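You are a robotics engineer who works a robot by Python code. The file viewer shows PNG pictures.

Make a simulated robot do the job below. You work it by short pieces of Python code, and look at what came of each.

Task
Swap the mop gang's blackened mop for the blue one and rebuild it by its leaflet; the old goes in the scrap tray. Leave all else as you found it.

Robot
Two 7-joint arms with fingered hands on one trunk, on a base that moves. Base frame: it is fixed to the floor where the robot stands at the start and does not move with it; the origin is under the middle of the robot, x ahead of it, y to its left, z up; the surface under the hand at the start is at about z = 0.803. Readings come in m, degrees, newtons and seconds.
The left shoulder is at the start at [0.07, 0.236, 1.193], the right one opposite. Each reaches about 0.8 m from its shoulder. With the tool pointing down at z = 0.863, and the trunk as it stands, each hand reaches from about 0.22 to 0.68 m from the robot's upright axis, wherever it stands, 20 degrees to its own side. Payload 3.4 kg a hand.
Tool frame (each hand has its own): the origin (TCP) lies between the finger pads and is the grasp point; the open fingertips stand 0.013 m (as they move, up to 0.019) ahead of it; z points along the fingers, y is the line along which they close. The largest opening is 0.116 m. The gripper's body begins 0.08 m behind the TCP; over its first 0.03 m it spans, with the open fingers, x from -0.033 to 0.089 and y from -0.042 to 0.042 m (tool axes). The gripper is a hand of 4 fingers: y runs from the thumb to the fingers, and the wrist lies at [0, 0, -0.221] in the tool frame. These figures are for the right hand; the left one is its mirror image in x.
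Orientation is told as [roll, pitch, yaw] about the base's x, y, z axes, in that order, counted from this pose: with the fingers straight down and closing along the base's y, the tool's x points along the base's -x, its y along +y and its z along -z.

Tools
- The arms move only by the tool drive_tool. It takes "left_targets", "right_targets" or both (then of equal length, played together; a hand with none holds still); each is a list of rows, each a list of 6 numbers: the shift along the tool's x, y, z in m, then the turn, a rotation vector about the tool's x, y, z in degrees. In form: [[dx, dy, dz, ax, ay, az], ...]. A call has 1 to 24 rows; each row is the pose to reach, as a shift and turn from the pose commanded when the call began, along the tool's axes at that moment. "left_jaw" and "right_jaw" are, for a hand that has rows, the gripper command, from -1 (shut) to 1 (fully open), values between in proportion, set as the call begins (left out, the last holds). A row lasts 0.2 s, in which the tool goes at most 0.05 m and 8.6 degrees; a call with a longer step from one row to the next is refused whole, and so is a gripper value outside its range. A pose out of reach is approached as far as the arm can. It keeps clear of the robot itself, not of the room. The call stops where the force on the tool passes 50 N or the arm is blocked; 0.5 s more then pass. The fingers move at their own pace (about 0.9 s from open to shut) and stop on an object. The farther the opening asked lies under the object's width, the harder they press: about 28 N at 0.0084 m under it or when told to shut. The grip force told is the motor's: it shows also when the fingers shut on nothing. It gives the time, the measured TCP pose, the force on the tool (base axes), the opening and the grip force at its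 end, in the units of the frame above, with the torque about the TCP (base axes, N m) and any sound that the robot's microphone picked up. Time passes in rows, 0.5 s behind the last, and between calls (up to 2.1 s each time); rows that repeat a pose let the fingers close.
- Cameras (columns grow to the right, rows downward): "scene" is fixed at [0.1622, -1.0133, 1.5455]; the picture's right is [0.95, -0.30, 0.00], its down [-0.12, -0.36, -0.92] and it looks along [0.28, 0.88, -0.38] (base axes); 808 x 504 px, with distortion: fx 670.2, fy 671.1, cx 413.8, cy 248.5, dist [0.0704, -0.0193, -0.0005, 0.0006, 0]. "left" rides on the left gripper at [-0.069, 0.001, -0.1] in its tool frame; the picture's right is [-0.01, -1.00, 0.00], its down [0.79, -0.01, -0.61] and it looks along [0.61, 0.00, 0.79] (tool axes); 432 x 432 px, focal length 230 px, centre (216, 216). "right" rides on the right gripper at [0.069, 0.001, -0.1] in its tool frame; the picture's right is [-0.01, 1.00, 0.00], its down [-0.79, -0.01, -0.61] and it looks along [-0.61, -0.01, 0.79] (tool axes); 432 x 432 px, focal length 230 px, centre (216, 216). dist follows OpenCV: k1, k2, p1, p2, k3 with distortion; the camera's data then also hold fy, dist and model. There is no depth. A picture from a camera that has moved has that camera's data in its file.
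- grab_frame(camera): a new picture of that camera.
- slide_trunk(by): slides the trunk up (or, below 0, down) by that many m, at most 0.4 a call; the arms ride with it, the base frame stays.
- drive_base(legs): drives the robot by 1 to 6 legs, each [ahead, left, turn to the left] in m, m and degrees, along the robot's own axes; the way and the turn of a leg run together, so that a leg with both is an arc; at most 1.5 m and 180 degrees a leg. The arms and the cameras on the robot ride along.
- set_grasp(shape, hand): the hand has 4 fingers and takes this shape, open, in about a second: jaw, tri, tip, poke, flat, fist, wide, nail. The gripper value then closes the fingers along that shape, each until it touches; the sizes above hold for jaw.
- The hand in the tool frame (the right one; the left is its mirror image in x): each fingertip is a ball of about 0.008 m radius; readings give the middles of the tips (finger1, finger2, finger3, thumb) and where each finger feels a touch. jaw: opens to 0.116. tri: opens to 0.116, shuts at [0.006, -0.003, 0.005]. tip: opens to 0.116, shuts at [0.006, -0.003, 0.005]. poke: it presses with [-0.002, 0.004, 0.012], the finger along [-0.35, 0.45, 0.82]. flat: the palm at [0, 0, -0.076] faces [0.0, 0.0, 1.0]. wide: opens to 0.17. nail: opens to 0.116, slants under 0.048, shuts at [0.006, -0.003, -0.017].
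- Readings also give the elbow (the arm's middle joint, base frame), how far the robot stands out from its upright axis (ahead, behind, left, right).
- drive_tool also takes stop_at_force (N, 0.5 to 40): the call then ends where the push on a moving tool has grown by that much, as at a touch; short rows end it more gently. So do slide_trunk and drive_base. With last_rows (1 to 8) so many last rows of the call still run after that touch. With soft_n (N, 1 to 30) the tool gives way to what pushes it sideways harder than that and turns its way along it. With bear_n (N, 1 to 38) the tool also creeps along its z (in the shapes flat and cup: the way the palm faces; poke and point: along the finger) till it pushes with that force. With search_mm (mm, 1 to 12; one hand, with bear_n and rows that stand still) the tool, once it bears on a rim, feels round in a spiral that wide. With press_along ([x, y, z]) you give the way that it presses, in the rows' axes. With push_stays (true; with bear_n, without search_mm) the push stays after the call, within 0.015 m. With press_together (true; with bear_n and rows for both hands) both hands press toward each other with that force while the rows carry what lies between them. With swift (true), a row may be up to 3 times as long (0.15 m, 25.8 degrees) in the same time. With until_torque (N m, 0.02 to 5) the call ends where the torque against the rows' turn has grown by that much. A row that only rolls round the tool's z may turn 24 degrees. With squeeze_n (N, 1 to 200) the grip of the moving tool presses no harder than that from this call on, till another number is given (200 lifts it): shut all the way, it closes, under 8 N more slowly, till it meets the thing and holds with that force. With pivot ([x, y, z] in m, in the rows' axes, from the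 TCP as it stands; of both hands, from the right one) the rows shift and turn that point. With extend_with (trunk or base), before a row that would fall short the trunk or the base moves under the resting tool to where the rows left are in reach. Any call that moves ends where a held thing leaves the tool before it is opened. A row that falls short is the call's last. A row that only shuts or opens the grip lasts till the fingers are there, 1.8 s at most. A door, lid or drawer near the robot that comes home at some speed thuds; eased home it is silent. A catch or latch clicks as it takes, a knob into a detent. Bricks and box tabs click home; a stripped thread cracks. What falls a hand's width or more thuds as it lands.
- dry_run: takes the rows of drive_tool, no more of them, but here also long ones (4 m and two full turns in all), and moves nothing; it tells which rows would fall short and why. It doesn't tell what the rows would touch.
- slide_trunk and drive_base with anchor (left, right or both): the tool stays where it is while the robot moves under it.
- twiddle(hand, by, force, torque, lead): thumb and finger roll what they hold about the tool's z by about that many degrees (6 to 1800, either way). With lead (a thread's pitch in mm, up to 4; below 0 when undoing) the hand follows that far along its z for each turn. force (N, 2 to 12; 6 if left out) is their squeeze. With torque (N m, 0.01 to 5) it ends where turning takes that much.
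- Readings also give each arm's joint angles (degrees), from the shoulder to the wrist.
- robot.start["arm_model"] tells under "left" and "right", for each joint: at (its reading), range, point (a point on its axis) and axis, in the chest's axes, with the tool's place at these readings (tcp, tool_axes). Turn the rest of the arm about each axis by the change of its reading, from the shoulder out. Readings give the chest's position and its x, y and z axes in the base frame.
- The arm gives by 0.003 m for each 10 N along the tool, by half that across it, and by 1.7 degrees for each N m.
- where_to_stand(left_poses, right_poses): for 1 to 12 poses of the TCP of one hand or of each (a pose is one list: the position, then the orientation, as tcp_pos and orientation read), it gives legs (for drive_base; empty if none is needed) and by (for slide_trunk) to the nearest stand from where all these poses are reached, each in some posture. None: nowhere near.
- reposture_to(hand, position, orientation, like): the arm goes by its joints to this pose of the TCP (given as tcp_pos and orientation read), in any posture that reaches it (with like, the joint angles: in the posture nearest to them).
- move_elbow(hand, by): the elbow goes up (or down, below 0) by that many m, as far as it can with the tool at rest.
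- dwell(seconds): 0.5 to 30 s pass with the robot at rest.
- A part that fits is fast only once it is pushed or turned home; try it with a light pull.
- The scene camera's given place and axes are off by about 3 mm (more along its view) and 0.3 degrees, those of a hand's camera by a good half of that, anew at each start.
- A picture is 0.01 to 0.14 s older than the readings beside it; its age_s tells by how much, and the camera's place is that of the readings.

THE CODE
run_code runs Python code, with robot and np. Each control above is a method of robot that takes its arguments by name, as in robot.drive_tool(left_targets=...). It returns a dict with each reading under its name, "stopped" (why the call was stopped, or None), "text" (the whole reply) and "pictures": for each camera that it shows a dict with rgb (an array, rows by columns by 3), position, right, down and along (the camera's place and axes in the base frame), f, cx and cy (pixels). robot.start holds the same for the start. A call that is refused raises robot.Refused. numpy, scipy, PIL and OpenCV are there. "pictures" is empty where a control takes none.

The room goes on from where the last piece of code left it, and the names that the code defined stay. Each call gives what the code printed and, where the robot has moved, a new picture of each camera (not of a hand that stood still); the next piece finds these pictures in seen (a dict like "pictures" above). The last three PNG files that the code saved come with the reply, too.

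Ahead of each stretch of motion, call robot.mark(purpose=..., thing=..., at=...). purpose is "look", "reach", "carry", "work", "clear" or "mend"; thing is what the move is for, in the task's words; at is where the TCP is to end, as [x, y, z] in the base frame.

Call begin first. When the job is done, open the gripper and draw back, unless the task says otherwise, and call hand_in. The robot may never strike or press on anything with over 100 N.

Request:
begin()

```text
The code runs in /workdir/runs/start0.
clock: 0.0
left_tcp_pos: [0.3326, 0.3974, 1.2475]
left_orientation: [0.0, 0.0, 0.2]
left_force: [0.0, 0.8, -1.4]
left_ft_torque: [-0.01, 0.01, -0.03]
left_width: 0.116
left_gripper_force: 0.1
left_shape: jaw
left_fingertips: [[-0.0194, 0.0667, 0.0046], [0.0186, 0.066, 0.0043], [0.0192, -0.066, 0.0047], [-0.0192, -0.0665, 0.005]]
left_joint angles: [11.9, 118.5, 20.4, 100.9, -53.2, 113.2, -68.9]
left_elbow: [0.0659, 0.4729, 1.3385]
right_tcp_pos: [0.465, -0.0133, 1.2995]
right_orientation: [0.0, 0.1, 0.0]
right_force: [-0.6, -0.1, 0.2]
right_ft_torque: [-0.01, -0.03, 0.05]
right_width: 0.1162
right_gripper_force: 0.1
right_shape: jaw
right_fingertips: [[0.0187, 0.0664, 0.005], [-0.0189, 0.0663, 0.0045], [-0.0191, -0.065, 0.005], [0.0192, -0.0656, 0.0052]]
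right_joint angles: [136.2, -1.2, -104.9, 43.7, -46.2, 112.8, 137.8]
right_elbow: [0.2664, -0.2021, 1.3875]
trunk travel left (down, up): [-0.7, 0.24]
robot x, y, heading: [0.0002, -0.0021, 0.0]
stands out: [0.515, 0.263, 0.546, 0.292]
chest position: [0.002, 0.001, 1.193]
chest axes: [[1.0, 0.0, -0.0021], [0.0, 1.0, -0.0015], [0.0021, 0.0015, 1.0]]
at 0 s; pictures: scene, right, left
```

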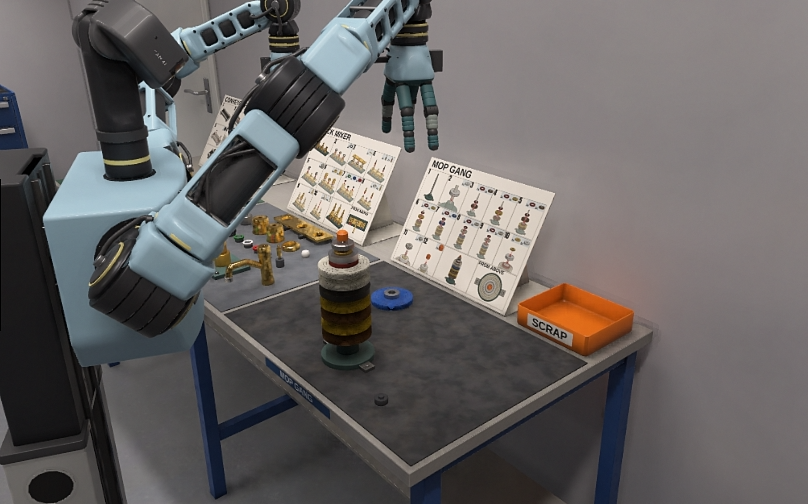

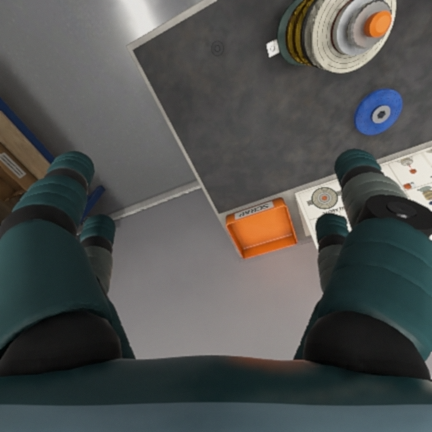

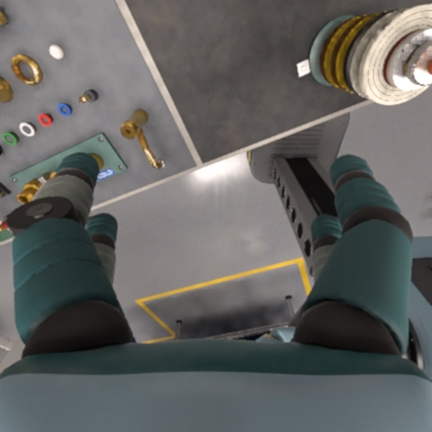

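```python
from PIL import Image
import cv2, json
P=robot.start['pictures']
for k,v in P.items():
    print(k,{a:(b if a!='rgb' else b.shape) for a,b in v.items()})
print([k for k in robot.start])
print(robot.start['arm_model'])
def crop(rgb,box,s,name):
    im=Image.fromarray(rgb).crop(box); im=im.resize((im.width*s,im.height*s),Image.LANCZOS); im.save(name)
fr=[robot.grab_frame(camera='scene') for i in range(1)]
print(fr[0].keys())
crop(P['scene']['rgb'],(380,145,570,325),6,'leaf.png')
crop(P['scene']['rgb'],(290,215,430,420),6,'stack.png')
```

```text
scene {'position': array([ 0.1622, -1.0133,  1.5455]), 'right': array([ 0.9532, -0.3022,  0.    ]), 'down': array([-0.1157, -0.365 , -0.9238]), 'along': array([ 0.2792,  0.8806, -0.3829]), 'f': 670.2, 'cx': 413.8, 'cy': 248.5, 'fy': 671.1, 'dist': array([ 0.0704, -0.0193, -0.0005,  0.0006,  0.    ]), 'model': 'radial', 'age_s': 0.059, 'rgb': (504, 808, 3)}
right {'position': array([ 0.3978, -0.0135,  1.4   ]), 'right': array([ 8.9e-03,  1.0e+00, -1.0e-04]), 'down': array([ 0.7948, -0.0071,  0.607 ]), 'along': array([ 0.6069, -0.0054, -0.7948]), 'f': 230.2, 'cx': 216.0, 'cy': 216.0, 'age_s': 0.045, 'rgb': (432, 432, 3)}
left {'position': array([0.4005, 0.3977, 1.35  ]), 'right': array([ 0.0097, -0.9999,  0.0026]), 'down': array([-0.7958, -0.0061,  0.6055]), 'along': array([-0.6055, -0.0079, -0.7958]), 'f': 230.2, 'cx': 216.0, 'cy': 216.0, 'age_s': 0.05, 'rgb': (432, 432, 3)}
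['stopped', 'text', 'clock', 'left_tcp_pos', 'left_orientation', 'left_force', 'left_ft_torque', 'left_width', 'left_gripper_force', 'left_shape', 'left_fingertips', 'left_joint angles', 'left_elbow', 'right_tcp_pos', 'right_orientation', 'right_force', 'right_ft_torque', 'right_width', 'right_gripper_force', 'right_shape', 'right_fingertips', 'right_joint angles', 'right_elbow', 'trunk travel left (down, up)', 'robot x, y, heading', 'stands out', 'chest position', 'chest axes', 'pictures', 'arm_model']
{'left': {'at': [11.89, 118.45, 20.44, 100.9, -53.16, 113.25, -68.9], 'range': [[-66.0, 170.0], [-23.0, 147.0], [-147.0, 147.0], [2.0, 144.0], [-164.0, 164.0], [-115.0, 115.0], [-172.0, 172.0]], 'point': [[0.0675, 0.1674, 0.0005], [0.0675, 0.2343, 0.0006], [0.0594, 0.3064, 0.0389], [0.0648, 0.4698, 0.1426], [0.1498, 0.4615, 0.1971], [0.3265, 0.3933, 0.2791], [0.3267, 0.3934, 0.2241]], 'axis': [[0.0, -1.0, -0.0015], [0.9781, -0.0003, 0.208], [0.0991, -0.8785, -0.4673], [0.513, 0.4475, -0.7325], [-0.856, 0.3303, -0.3977], [0.3588, 0.9334, 0.0031], [-0.0041, -0.0017, 1.0]], 'slides': [False, False, False, False, False, False, False], 'tcp': [0.3274, 0.3937, 0.0577], 'tool_axes': [[-1.0, -0.0013, -0.0041], [-0.0013, 1.0, 0.0017], [0.0041, 0.0017, -1.0]]}, 'right': {'at': [136.2, -1.2, -104.91, 43.66, -46.22, 112.83, 137.76], 'range': [[-66.0, 170.0], [-23.0, 147.0], [-147.0, 147.0], [2.0, 144.0], [-164.0, 164.0], [-115.0, 115.0], [-172.0, 172.0]], 'point': [[0.0675, -0.171, 0.0], [0.0675, -0.2379, -0.0001], [0.1242, -0.2363, 0.0592], [0.2613, -0.2048, 0.1922], [0.3314, -0.1582, 0.2484], [0.459, -0.0176, 0.3292], [0.4592, -0.0174, 0.2742]], 'axis': [[0.0, -1.0, -0.0015], [0.7232, 0.0011, -0.6906], [0.6905, 0.0199, 0.7231], [-0.7026, 0.2562, 0.6639], [0.6183, 0.6815, 0.3914], [-0.7404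, 0.6722, -0.0008], [0.003, 0.0022, -1.0]], 'slides': [False, False, False, False, False, False, False], 'tcp': [0.4597, -0.0171, 0.1078], 'tool_axes': [[-1.0, -0.0001, -0.003], [-0.0001, 1.0, 0.0022], [0.003, 0.0022, -1.0]]}}
dict_keys(['stopped', 'text', 'taken', 'pictures'])
at 0 s; pictures: leaf.png, stack.png
```

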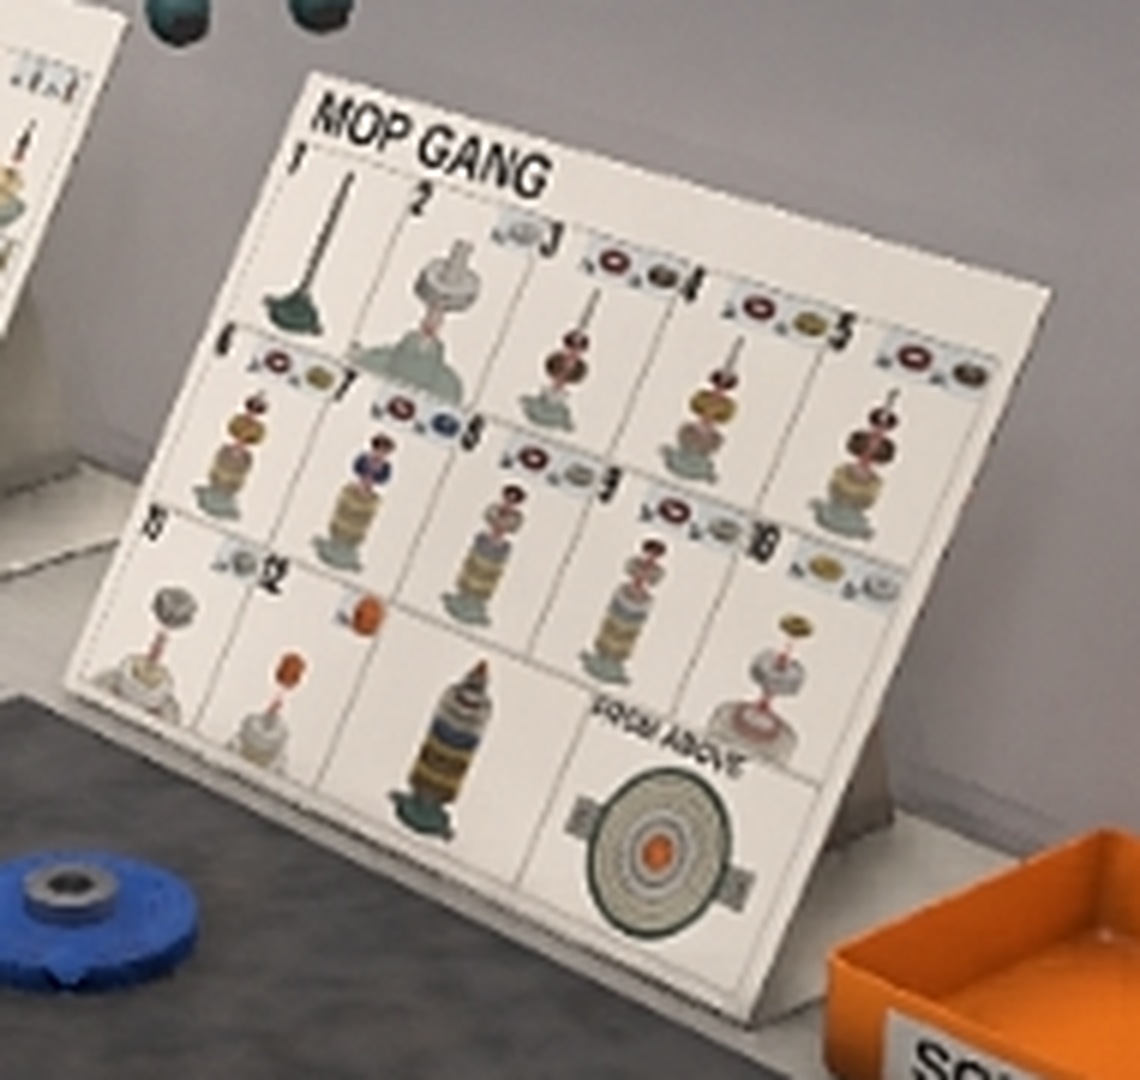

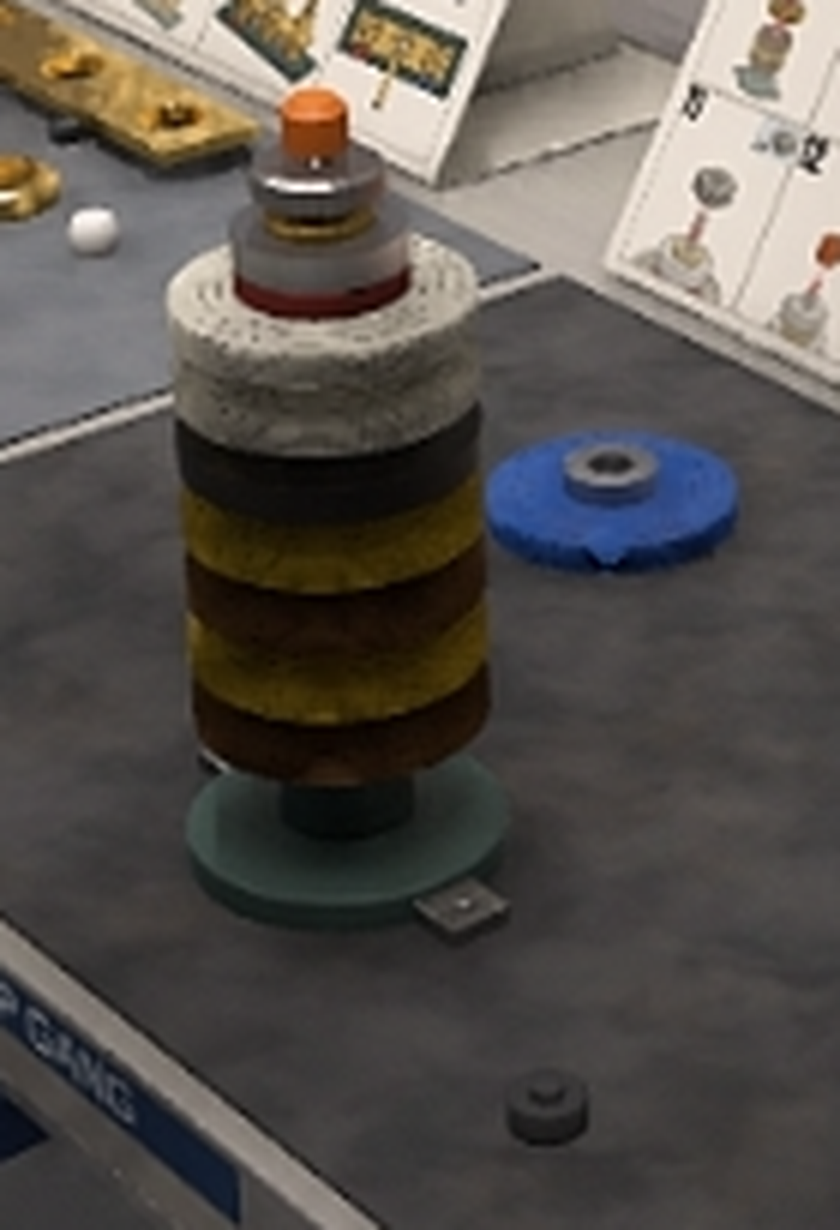

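```python
def avg(cam,n=12):
    fs=[robot.grab_frame(camera=cam)['pictures'][cam] for i in range(n)]
    d=dict(fs[-1]); d['rgb']=np.mean([f['rgb'].astype(float) for f in fs],0).round().astype(np.uint8)
    print(cam,'noise',np.std([f['rgb'].astype(float) for f in fs],0).mean())
    return d
S0=avg('scene');R0=avg('right');L0=avg('left')
src=np.float32([[380+310/6,145+72/6],[380+1052/6,145+290/6],[380+752/6,145+1025/6],[380+65/6,145+692/6]])-0.5
dst=np.float32([[0,0],[1500,0],[1500,1150],[0,1150]])
H=cv2.getPerspectiveTransform(src,dst)
Image.fromarray(cv2.warpPerspective(S0['rgb'],H,(1500,1150),flags=cv2.INTER_LANCZOS4)).save('leaf.png')
crop(R0['rgb'],(200,0,432,260),5,'r.png')
crop(L0['rgb'],(280,0,432,140),7,'l.png')
```

```text
scene noise 0.7160845935696021
right noise 3.8307953016173255
left noise 3.746061609996165
at 0 s; pictures: leaf.png, r.png, l.png
```

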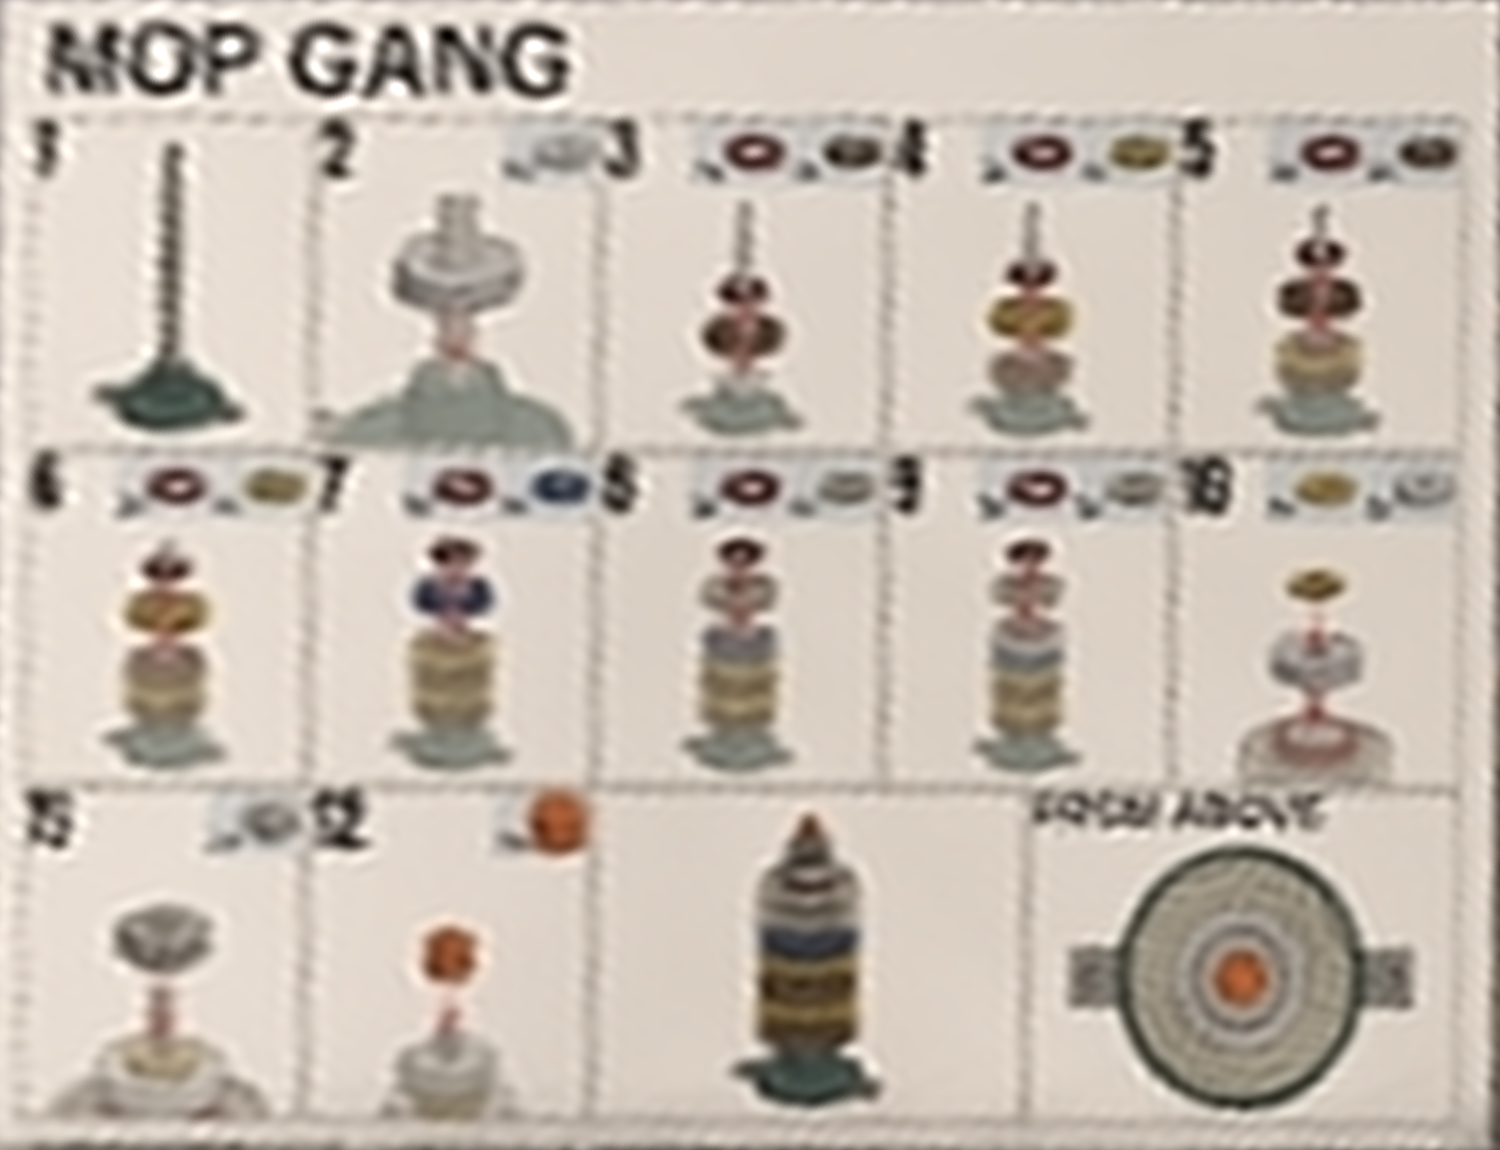

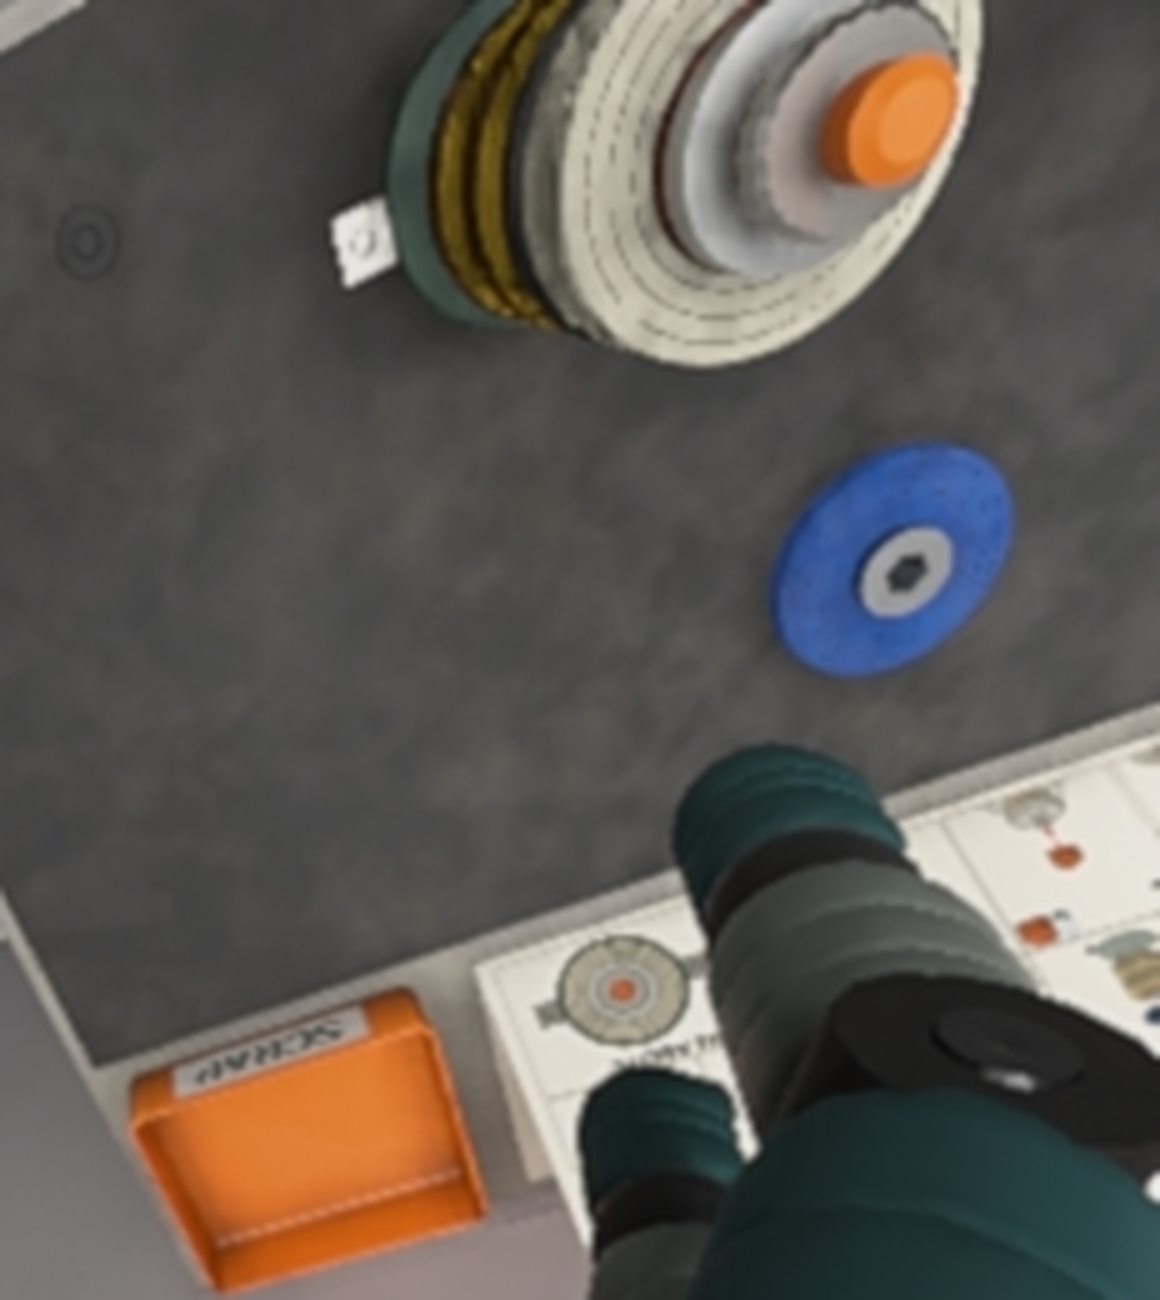

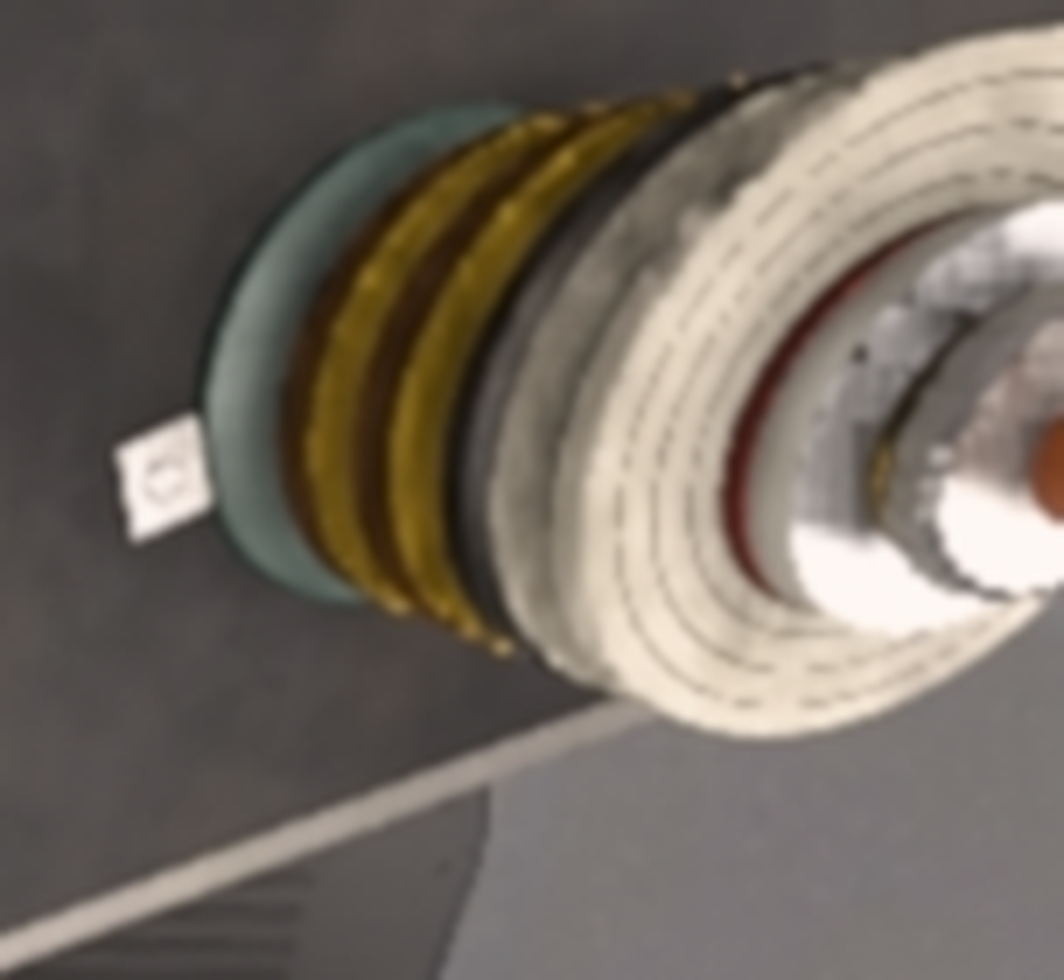

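```python
from scipy.spatial.transform import Rotation as Rot
from scipy.optimize import least_squares
def camR(c):
    M=np.array([c['right'],c['down'],c['along']],float)
    U,_,Vt=np.linalg.svd(M); return U@Vt
def Kd(c):
    return np.array([[c['f'],0,c['cx']],[0,c.get('fy',c['f']),c['cy']],[0,0,1.]]), np.array(c.get('dist',np.zeros(5)),float)
# pixel convention: continuous coords, pixel centre at i+0.5
OFF=0.0
def ray(c,u,v):
    K,d=Kd(c); p=cv2.undistortPoints(np.array([[[u-OFF,v-OFF]]],float),K,d)[0,0]
    r=camR(c).T@np.array([p[0],p[1],1.]); return r/np.linalg.norm(r)
def proj(c,X):
    X=np.atleast_2d(np.array(X,float)); K,d=Kd(c); Y=(X-c['position'])@camR(c).T
    return cv2.projectPoints(Y,np.zeros(3),np.zeros(3),K,d)[0][:,0]+OFF
def onz(c,u,v,z):
    r=ray(c,u,v); return c['position']+r*(z-c['position'][2])/r[2]
def tri(*obs):
    A=np.zeros((3,3));b=np.zeros(3)
    for c,u,v in obs:
        r=ray(c,u,v);M=np.eye(3)-np.outer(r,r);A+=M;b+=M@c['position']
    X=np.linalg.solve(A,b)
    return X,[np.round(proj(c,X)[0]-[u,v],2) for c,u,v in obs]
np.set_printoptions(precision=4,suppress=True)
print('cap top',tri((S0,290+315/6,215+101/6),(R0,200+906/5,112/5)))
print('blue hub',tri((S0,290+610/6,215+464/6),(R0,200+907/5,572/5)))
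print('tab',tri((S0,290+463/6,215+903/6),(R0,200+363/5,243/5)))
print('knob',tri((S0,290+547/6,215+1090/6),(R0,200+88/5,243/5)))
print('tab2',onz(L0,280+166/7,478/7,0.808))
for n,(u,v) in dict(matFR=(411,466),matBR=(586,363),matBL=(383,261),matFL=(226,315)).items(): print(n,onz(S0,u,v,0.803))
print('matFR R',onz(R0,132,47,0.803),'matBR',onz(R0,219,213,0.803))
for n,(u,v) in dict(leafBL=(391,260),leafBR=(505,316),trayFL=(518,324),trayFR=(585,355),trayBR=(632,330)).items(): print(n,onz(S0,u,v,0.803))
crop(S0['rgb'],(310,222,380,302),14,'stack.png')
crop(S0['rgb'],(360,275,430,320),14,'blue.png')
crop(R0['rgb'],(345,80,415,145),14,'r.png')
```

```text
cap top (array([0.388 , 0.1559, 1.0899]), [array([-1.81, -0.28]), array([-2.53,  4.13])])
blue hub (array([0.5393, 0.3616, 0.8425]), [array([-1.58,  0.19]), array([-0.97,  1.74])])
tab (array([0.4153, 0.1002, 0.8238]), [array([-1.55,  0.03]), array([-0.57,  1.81])])
knob (array([ 0.4142, -0.0111,  0.825 ]), [array([-1.63,  0.1 ]), array([-0.33,  1.77])])
tab2 [0.3588 0.2214 0.808 ]
matFR [ 0.4219 -0.1791  0.803 ]
matBR [0.8542 0.0073 0.803 ]
matBL [0.595 0.634 0.803]
matFL [0.1655 0.4418 0.803 ]
matFR R [ 0.4075 -0.1893  0.803 ] matBR [ 0.8416 -0.0078  0.803 ]
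leafBL [0.618 0.634 0.803]
leafBR [0.782  0.2401 0.803 ]
trayFL [0.794  0.1965 0.803 ]
trayFR [0.8685 0.035  0.803 ]
trayBR [1.023  0.0971 0.803 ]
at 0 s; pictures: stack.png, blue.png, r.png
```

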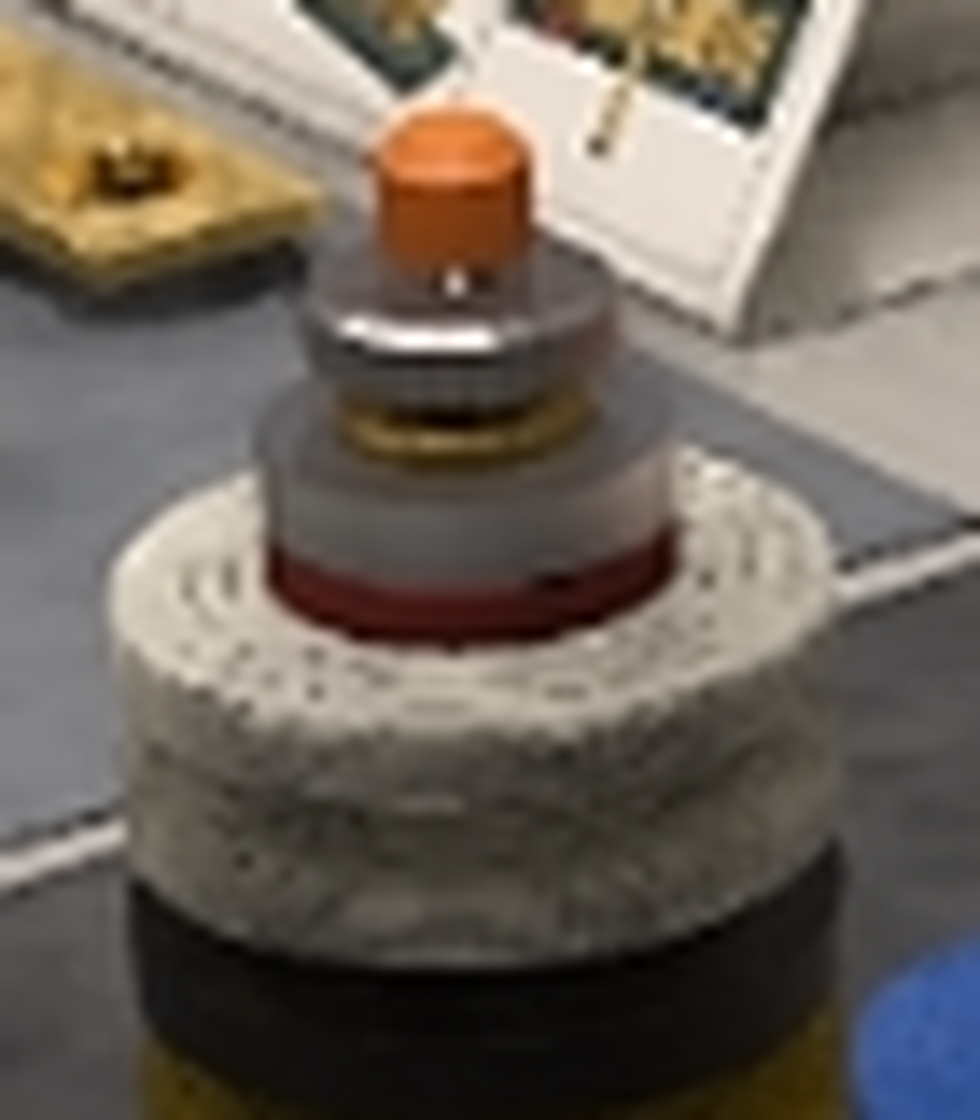

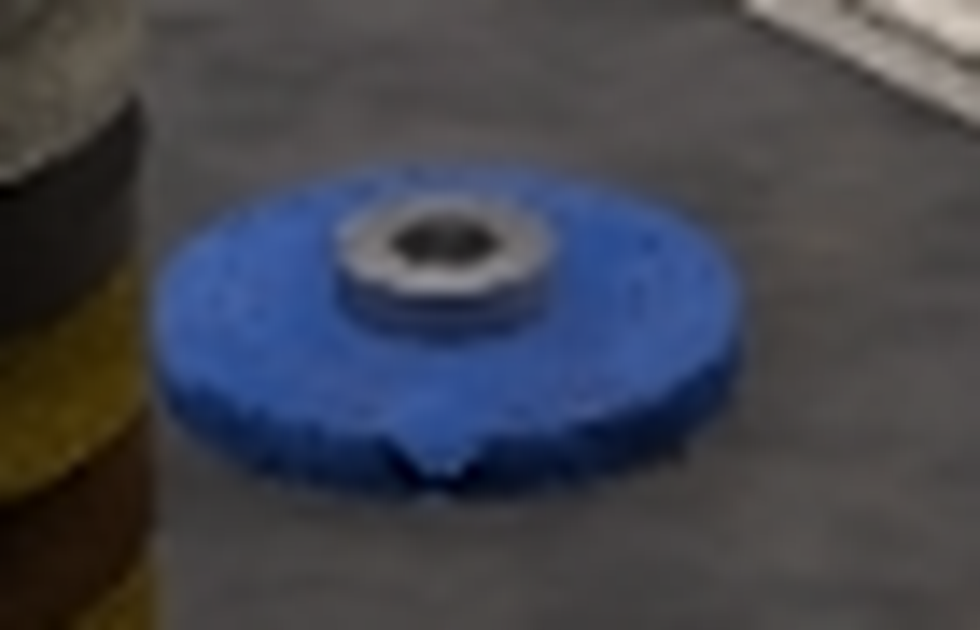

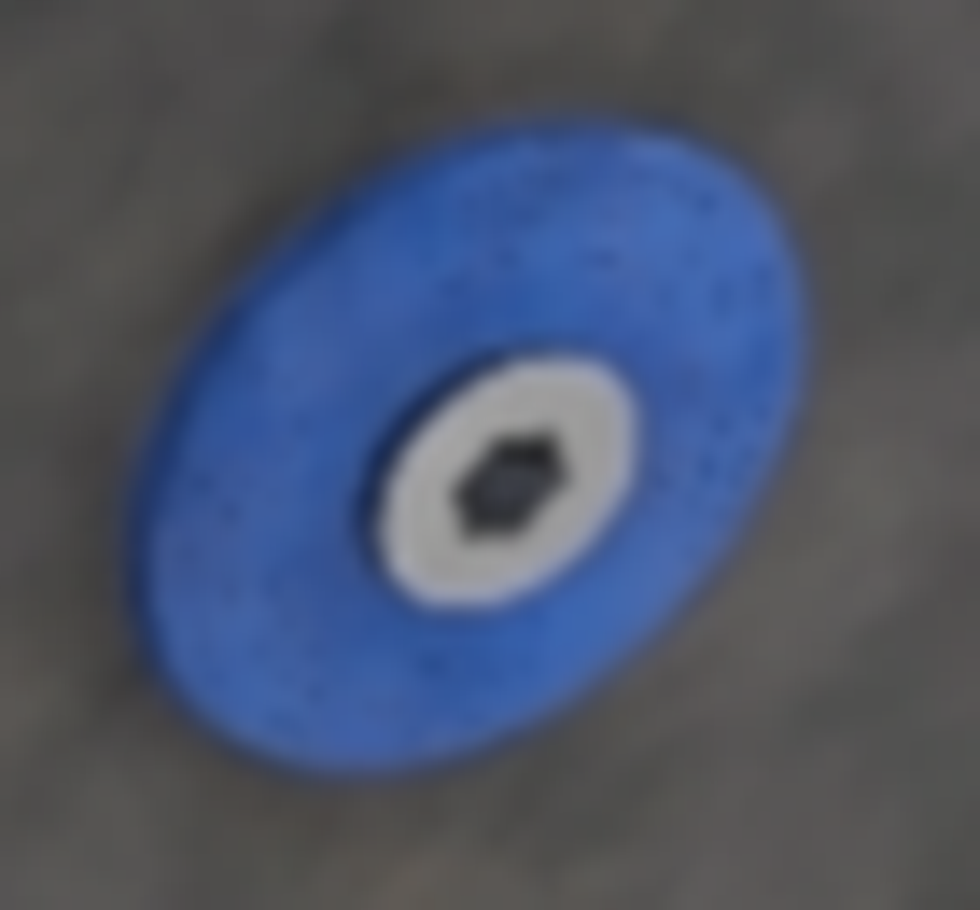

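```python
R0m=np.diag([-1.,1,-1])
def ori2R(o): return Rot.from_euler('xyz',o,degrees=True).as_matrix()@R0m
def R2ori(R): return Rot.from_matrix(R@R0m.T).as_euler('xyz',degrees=True)
ST=robot.start
def tipsW(r,h):
    return np.array(r[h+'_tcp_pos'])+np.array(r[h+'_fingertips'])@ori2R(r[h+'_orientation']).T
def view(c,box,s,name,pts=(),curves=(),gamma=1.0):
    rgb=c['rgb']
    if gamma!=1: rgb=(255*(rgb/255.)**gamma).astype(np.uint8)
    im=Image.fromarray(rgb).crop(box); im=np.array(im.resize((im.width*s,im.height*s),Image.BICUBIC))
    for X in pts:
        p=(proj(c,X)[0]-box[:2])*s; cv2.drawMarker(im,(int(p[0]),int(p[1])),(255,0,255),cv2.MARKER_CROSS,10,1)
    for C in curves:
        p=(proj(c,C)-box[:2])*s
        for q in p: cv2.circle(im,(int(round(q[0])),int(round(q[1]))),1,(0,255,0),-1)
    if name: Image.fromarray(im).save(name)
    return im
def circ(c,r,n=48,R=np.eye(3)):
    a=np.linspace(0,2*np.pi,n,endpoint=False); return np.array(c)+np.c_[r*np.cos(a),r*np.sin(a),0*a]@R.T
def ball(c,X,r=0.008):
    d=X-c['position'];d/=np.linalg.norm(d);a=np.cross(d,[0.3,0.5,0.8]);a/=np.linalg.norm(a);b=np.cross(d,a)
    return circ(X,r,32,np.c_[a,b,d])
T=tipsW(ST,'right')
view(S0,(365,20,465,165),8,'a.png',pts=T,curves=[ball(S0,x) for x in T])
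view(R0,(0,100,432,300),3,'b.png',pts=T,curves=[ball(R0,x) for x in T])
view(S0,(0,280,700,504),2,'c.png',gamma=0.6)
print(onz(S0,217,497,0),onz(S0,600,500,0))
```

```text
[0.0778 0.7775 0.    ] [ 1.2235  0.401  -0.    ]
at 0 s; pictures: a.png, b.png, c.png
```

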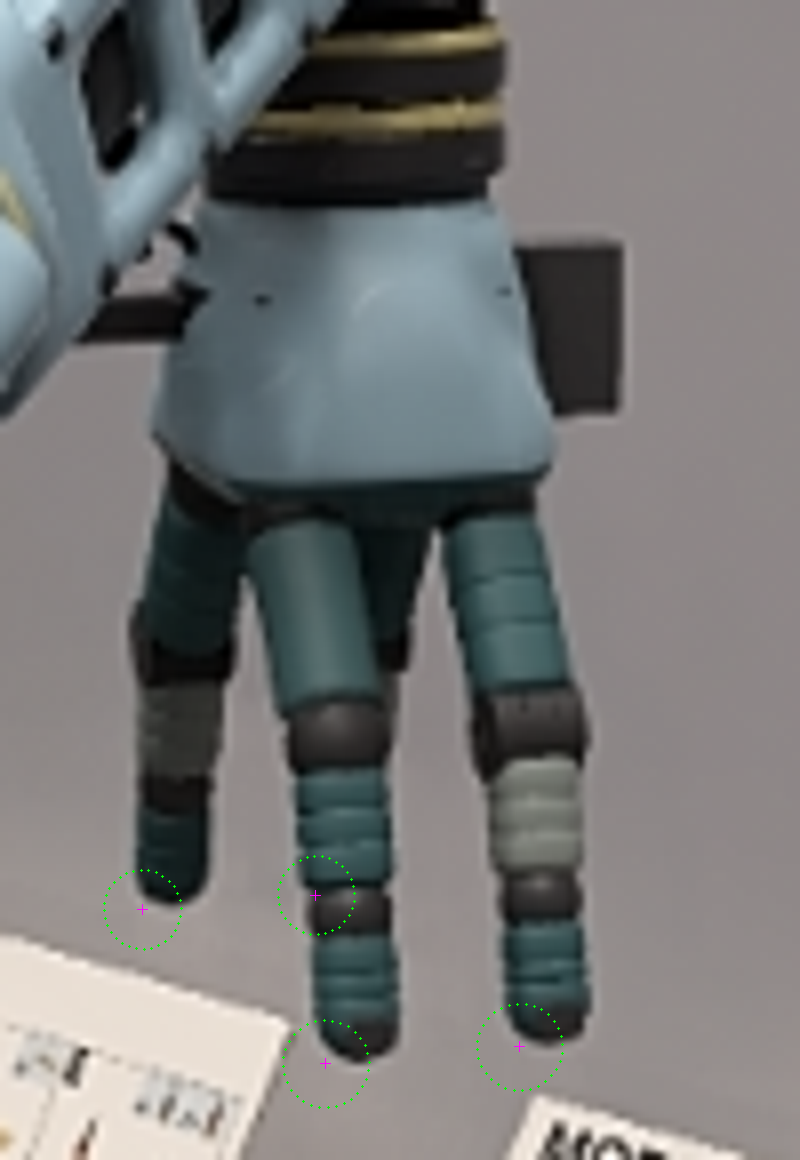

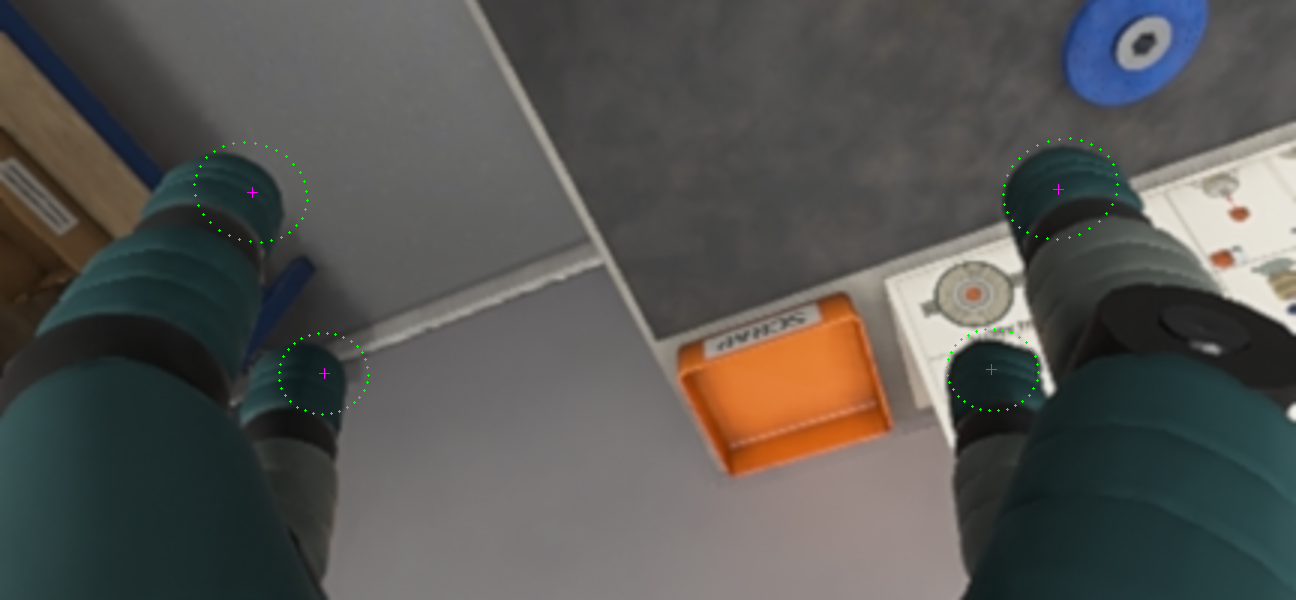

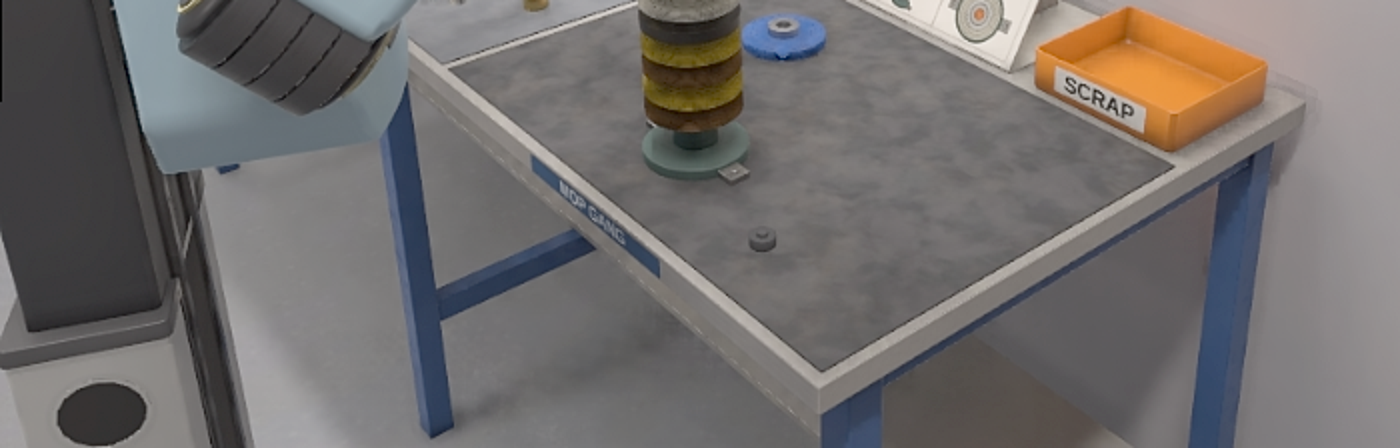

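```python
LOG=[]
def show(r,hands=('left','right')):
    global ST
    if 'left_tcp_pos' in r or 'right_tcp_pos' in r:
        ST={**ST,**{k:v for k,v in r.items() if k!='pictures'}}
    LOG.append(r)
    print('t',r.get('clock'),'stopped:',r['stopped'])
    for h in hands:
        print(h,{k[len(h)+1:]:v for k,v in r.items() if k.startswith(h+'_')})
    extra={k:v for k,v in r.items() if not k.startswith(('left_','right_')) and k not in('text','pictures','stopped','clock','chest axes','stands out')}
    print(extra)
    return r
robot.mark(purpose='reach',thing='orange cap',at=[0.386,0.16,1.075])
r=robot.set_grasp(shape='tip',hand='right'); print(r['text'])
show(r,())
S1=avg('scene',4);R1=avg('right',6)
T=tipsW(ST,'right')
view(S1,(365,20,465,165),8,'a.png',pts=T,curves=[ball(S1,x) for x in T])
```

```text
clock: 0.9
left_tcp_pos: [0.3324, 0.3971, 1.2477]
left_orientation: [0.0, 0.1, 0.2]
left_force: [-0.3, 0.2, 0.0]
left_ft_torque: [0.01, 0.01, 0.03]
left_width: 0.116
left_gripper_force: 0.0
left_shape: jaw
left_fingertips: [[-0.0194, 0.0667, 0.0046], [0.0186, 0.066, 0.0043], [0.0192, -0.066, 0.0047], [-0.0192, -0.0665, 0.005]]
left_joint angles: [11.9, 118.5, 20.5, 100.9, -53.0, 113.3, -68.9]
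left_elbow: [0.0659, 0.4729, 1.3385]
right_tcp_pos: [0.4651, -0.0134, 1.2992]
right_orientation: [-0.1, 0.1, 0.0]
right_force: [0.5, 0.6, -0.4]
right_ft_torque: [0.04, 0.0, -0.03]
right_width: 0.1162
right_gripper_force: 0.0
right_shape: tip
right_fingertips: [[0.0187, 0.0664, 0.005], [-0.0189, 0.0663, 0.0045], [-0.0191, -0.065, 0.005], [0.0192, -0.0656, 0.0052]]
right_joint angles: [136.2, -1.2, -104.9, 43.6, -46.2, 112.9, 137.7]
right_elbow: [0.2664, -0.2021, 1.3875]
trunk travel left (down, up): [-0.7, 0.24]
robot x, y, heading: [0.0002, -0.0021, 0.0]
stands out: [0.516, 0.263, 0.546, 0.292]
chest position: [0.002, 0.001, 1.193]
chest axes: [[1.0, 0.0, -0.0021], [0.0, 1.0, -0.0015], [0.0021, 0.0015, 1.0]]
t 0.9 stopped: None
{'trunk travel left (down, up)': [-0.7, 0.24], 'robot x, y, heading': [0.0002, -0.0021, 0.0], 'chest position': [0.002, 0.001, 1.193]}
scene noise 0.6029698980189253
right noise 2.920470069910949
at 1 s; pictures: scene, a.png
```

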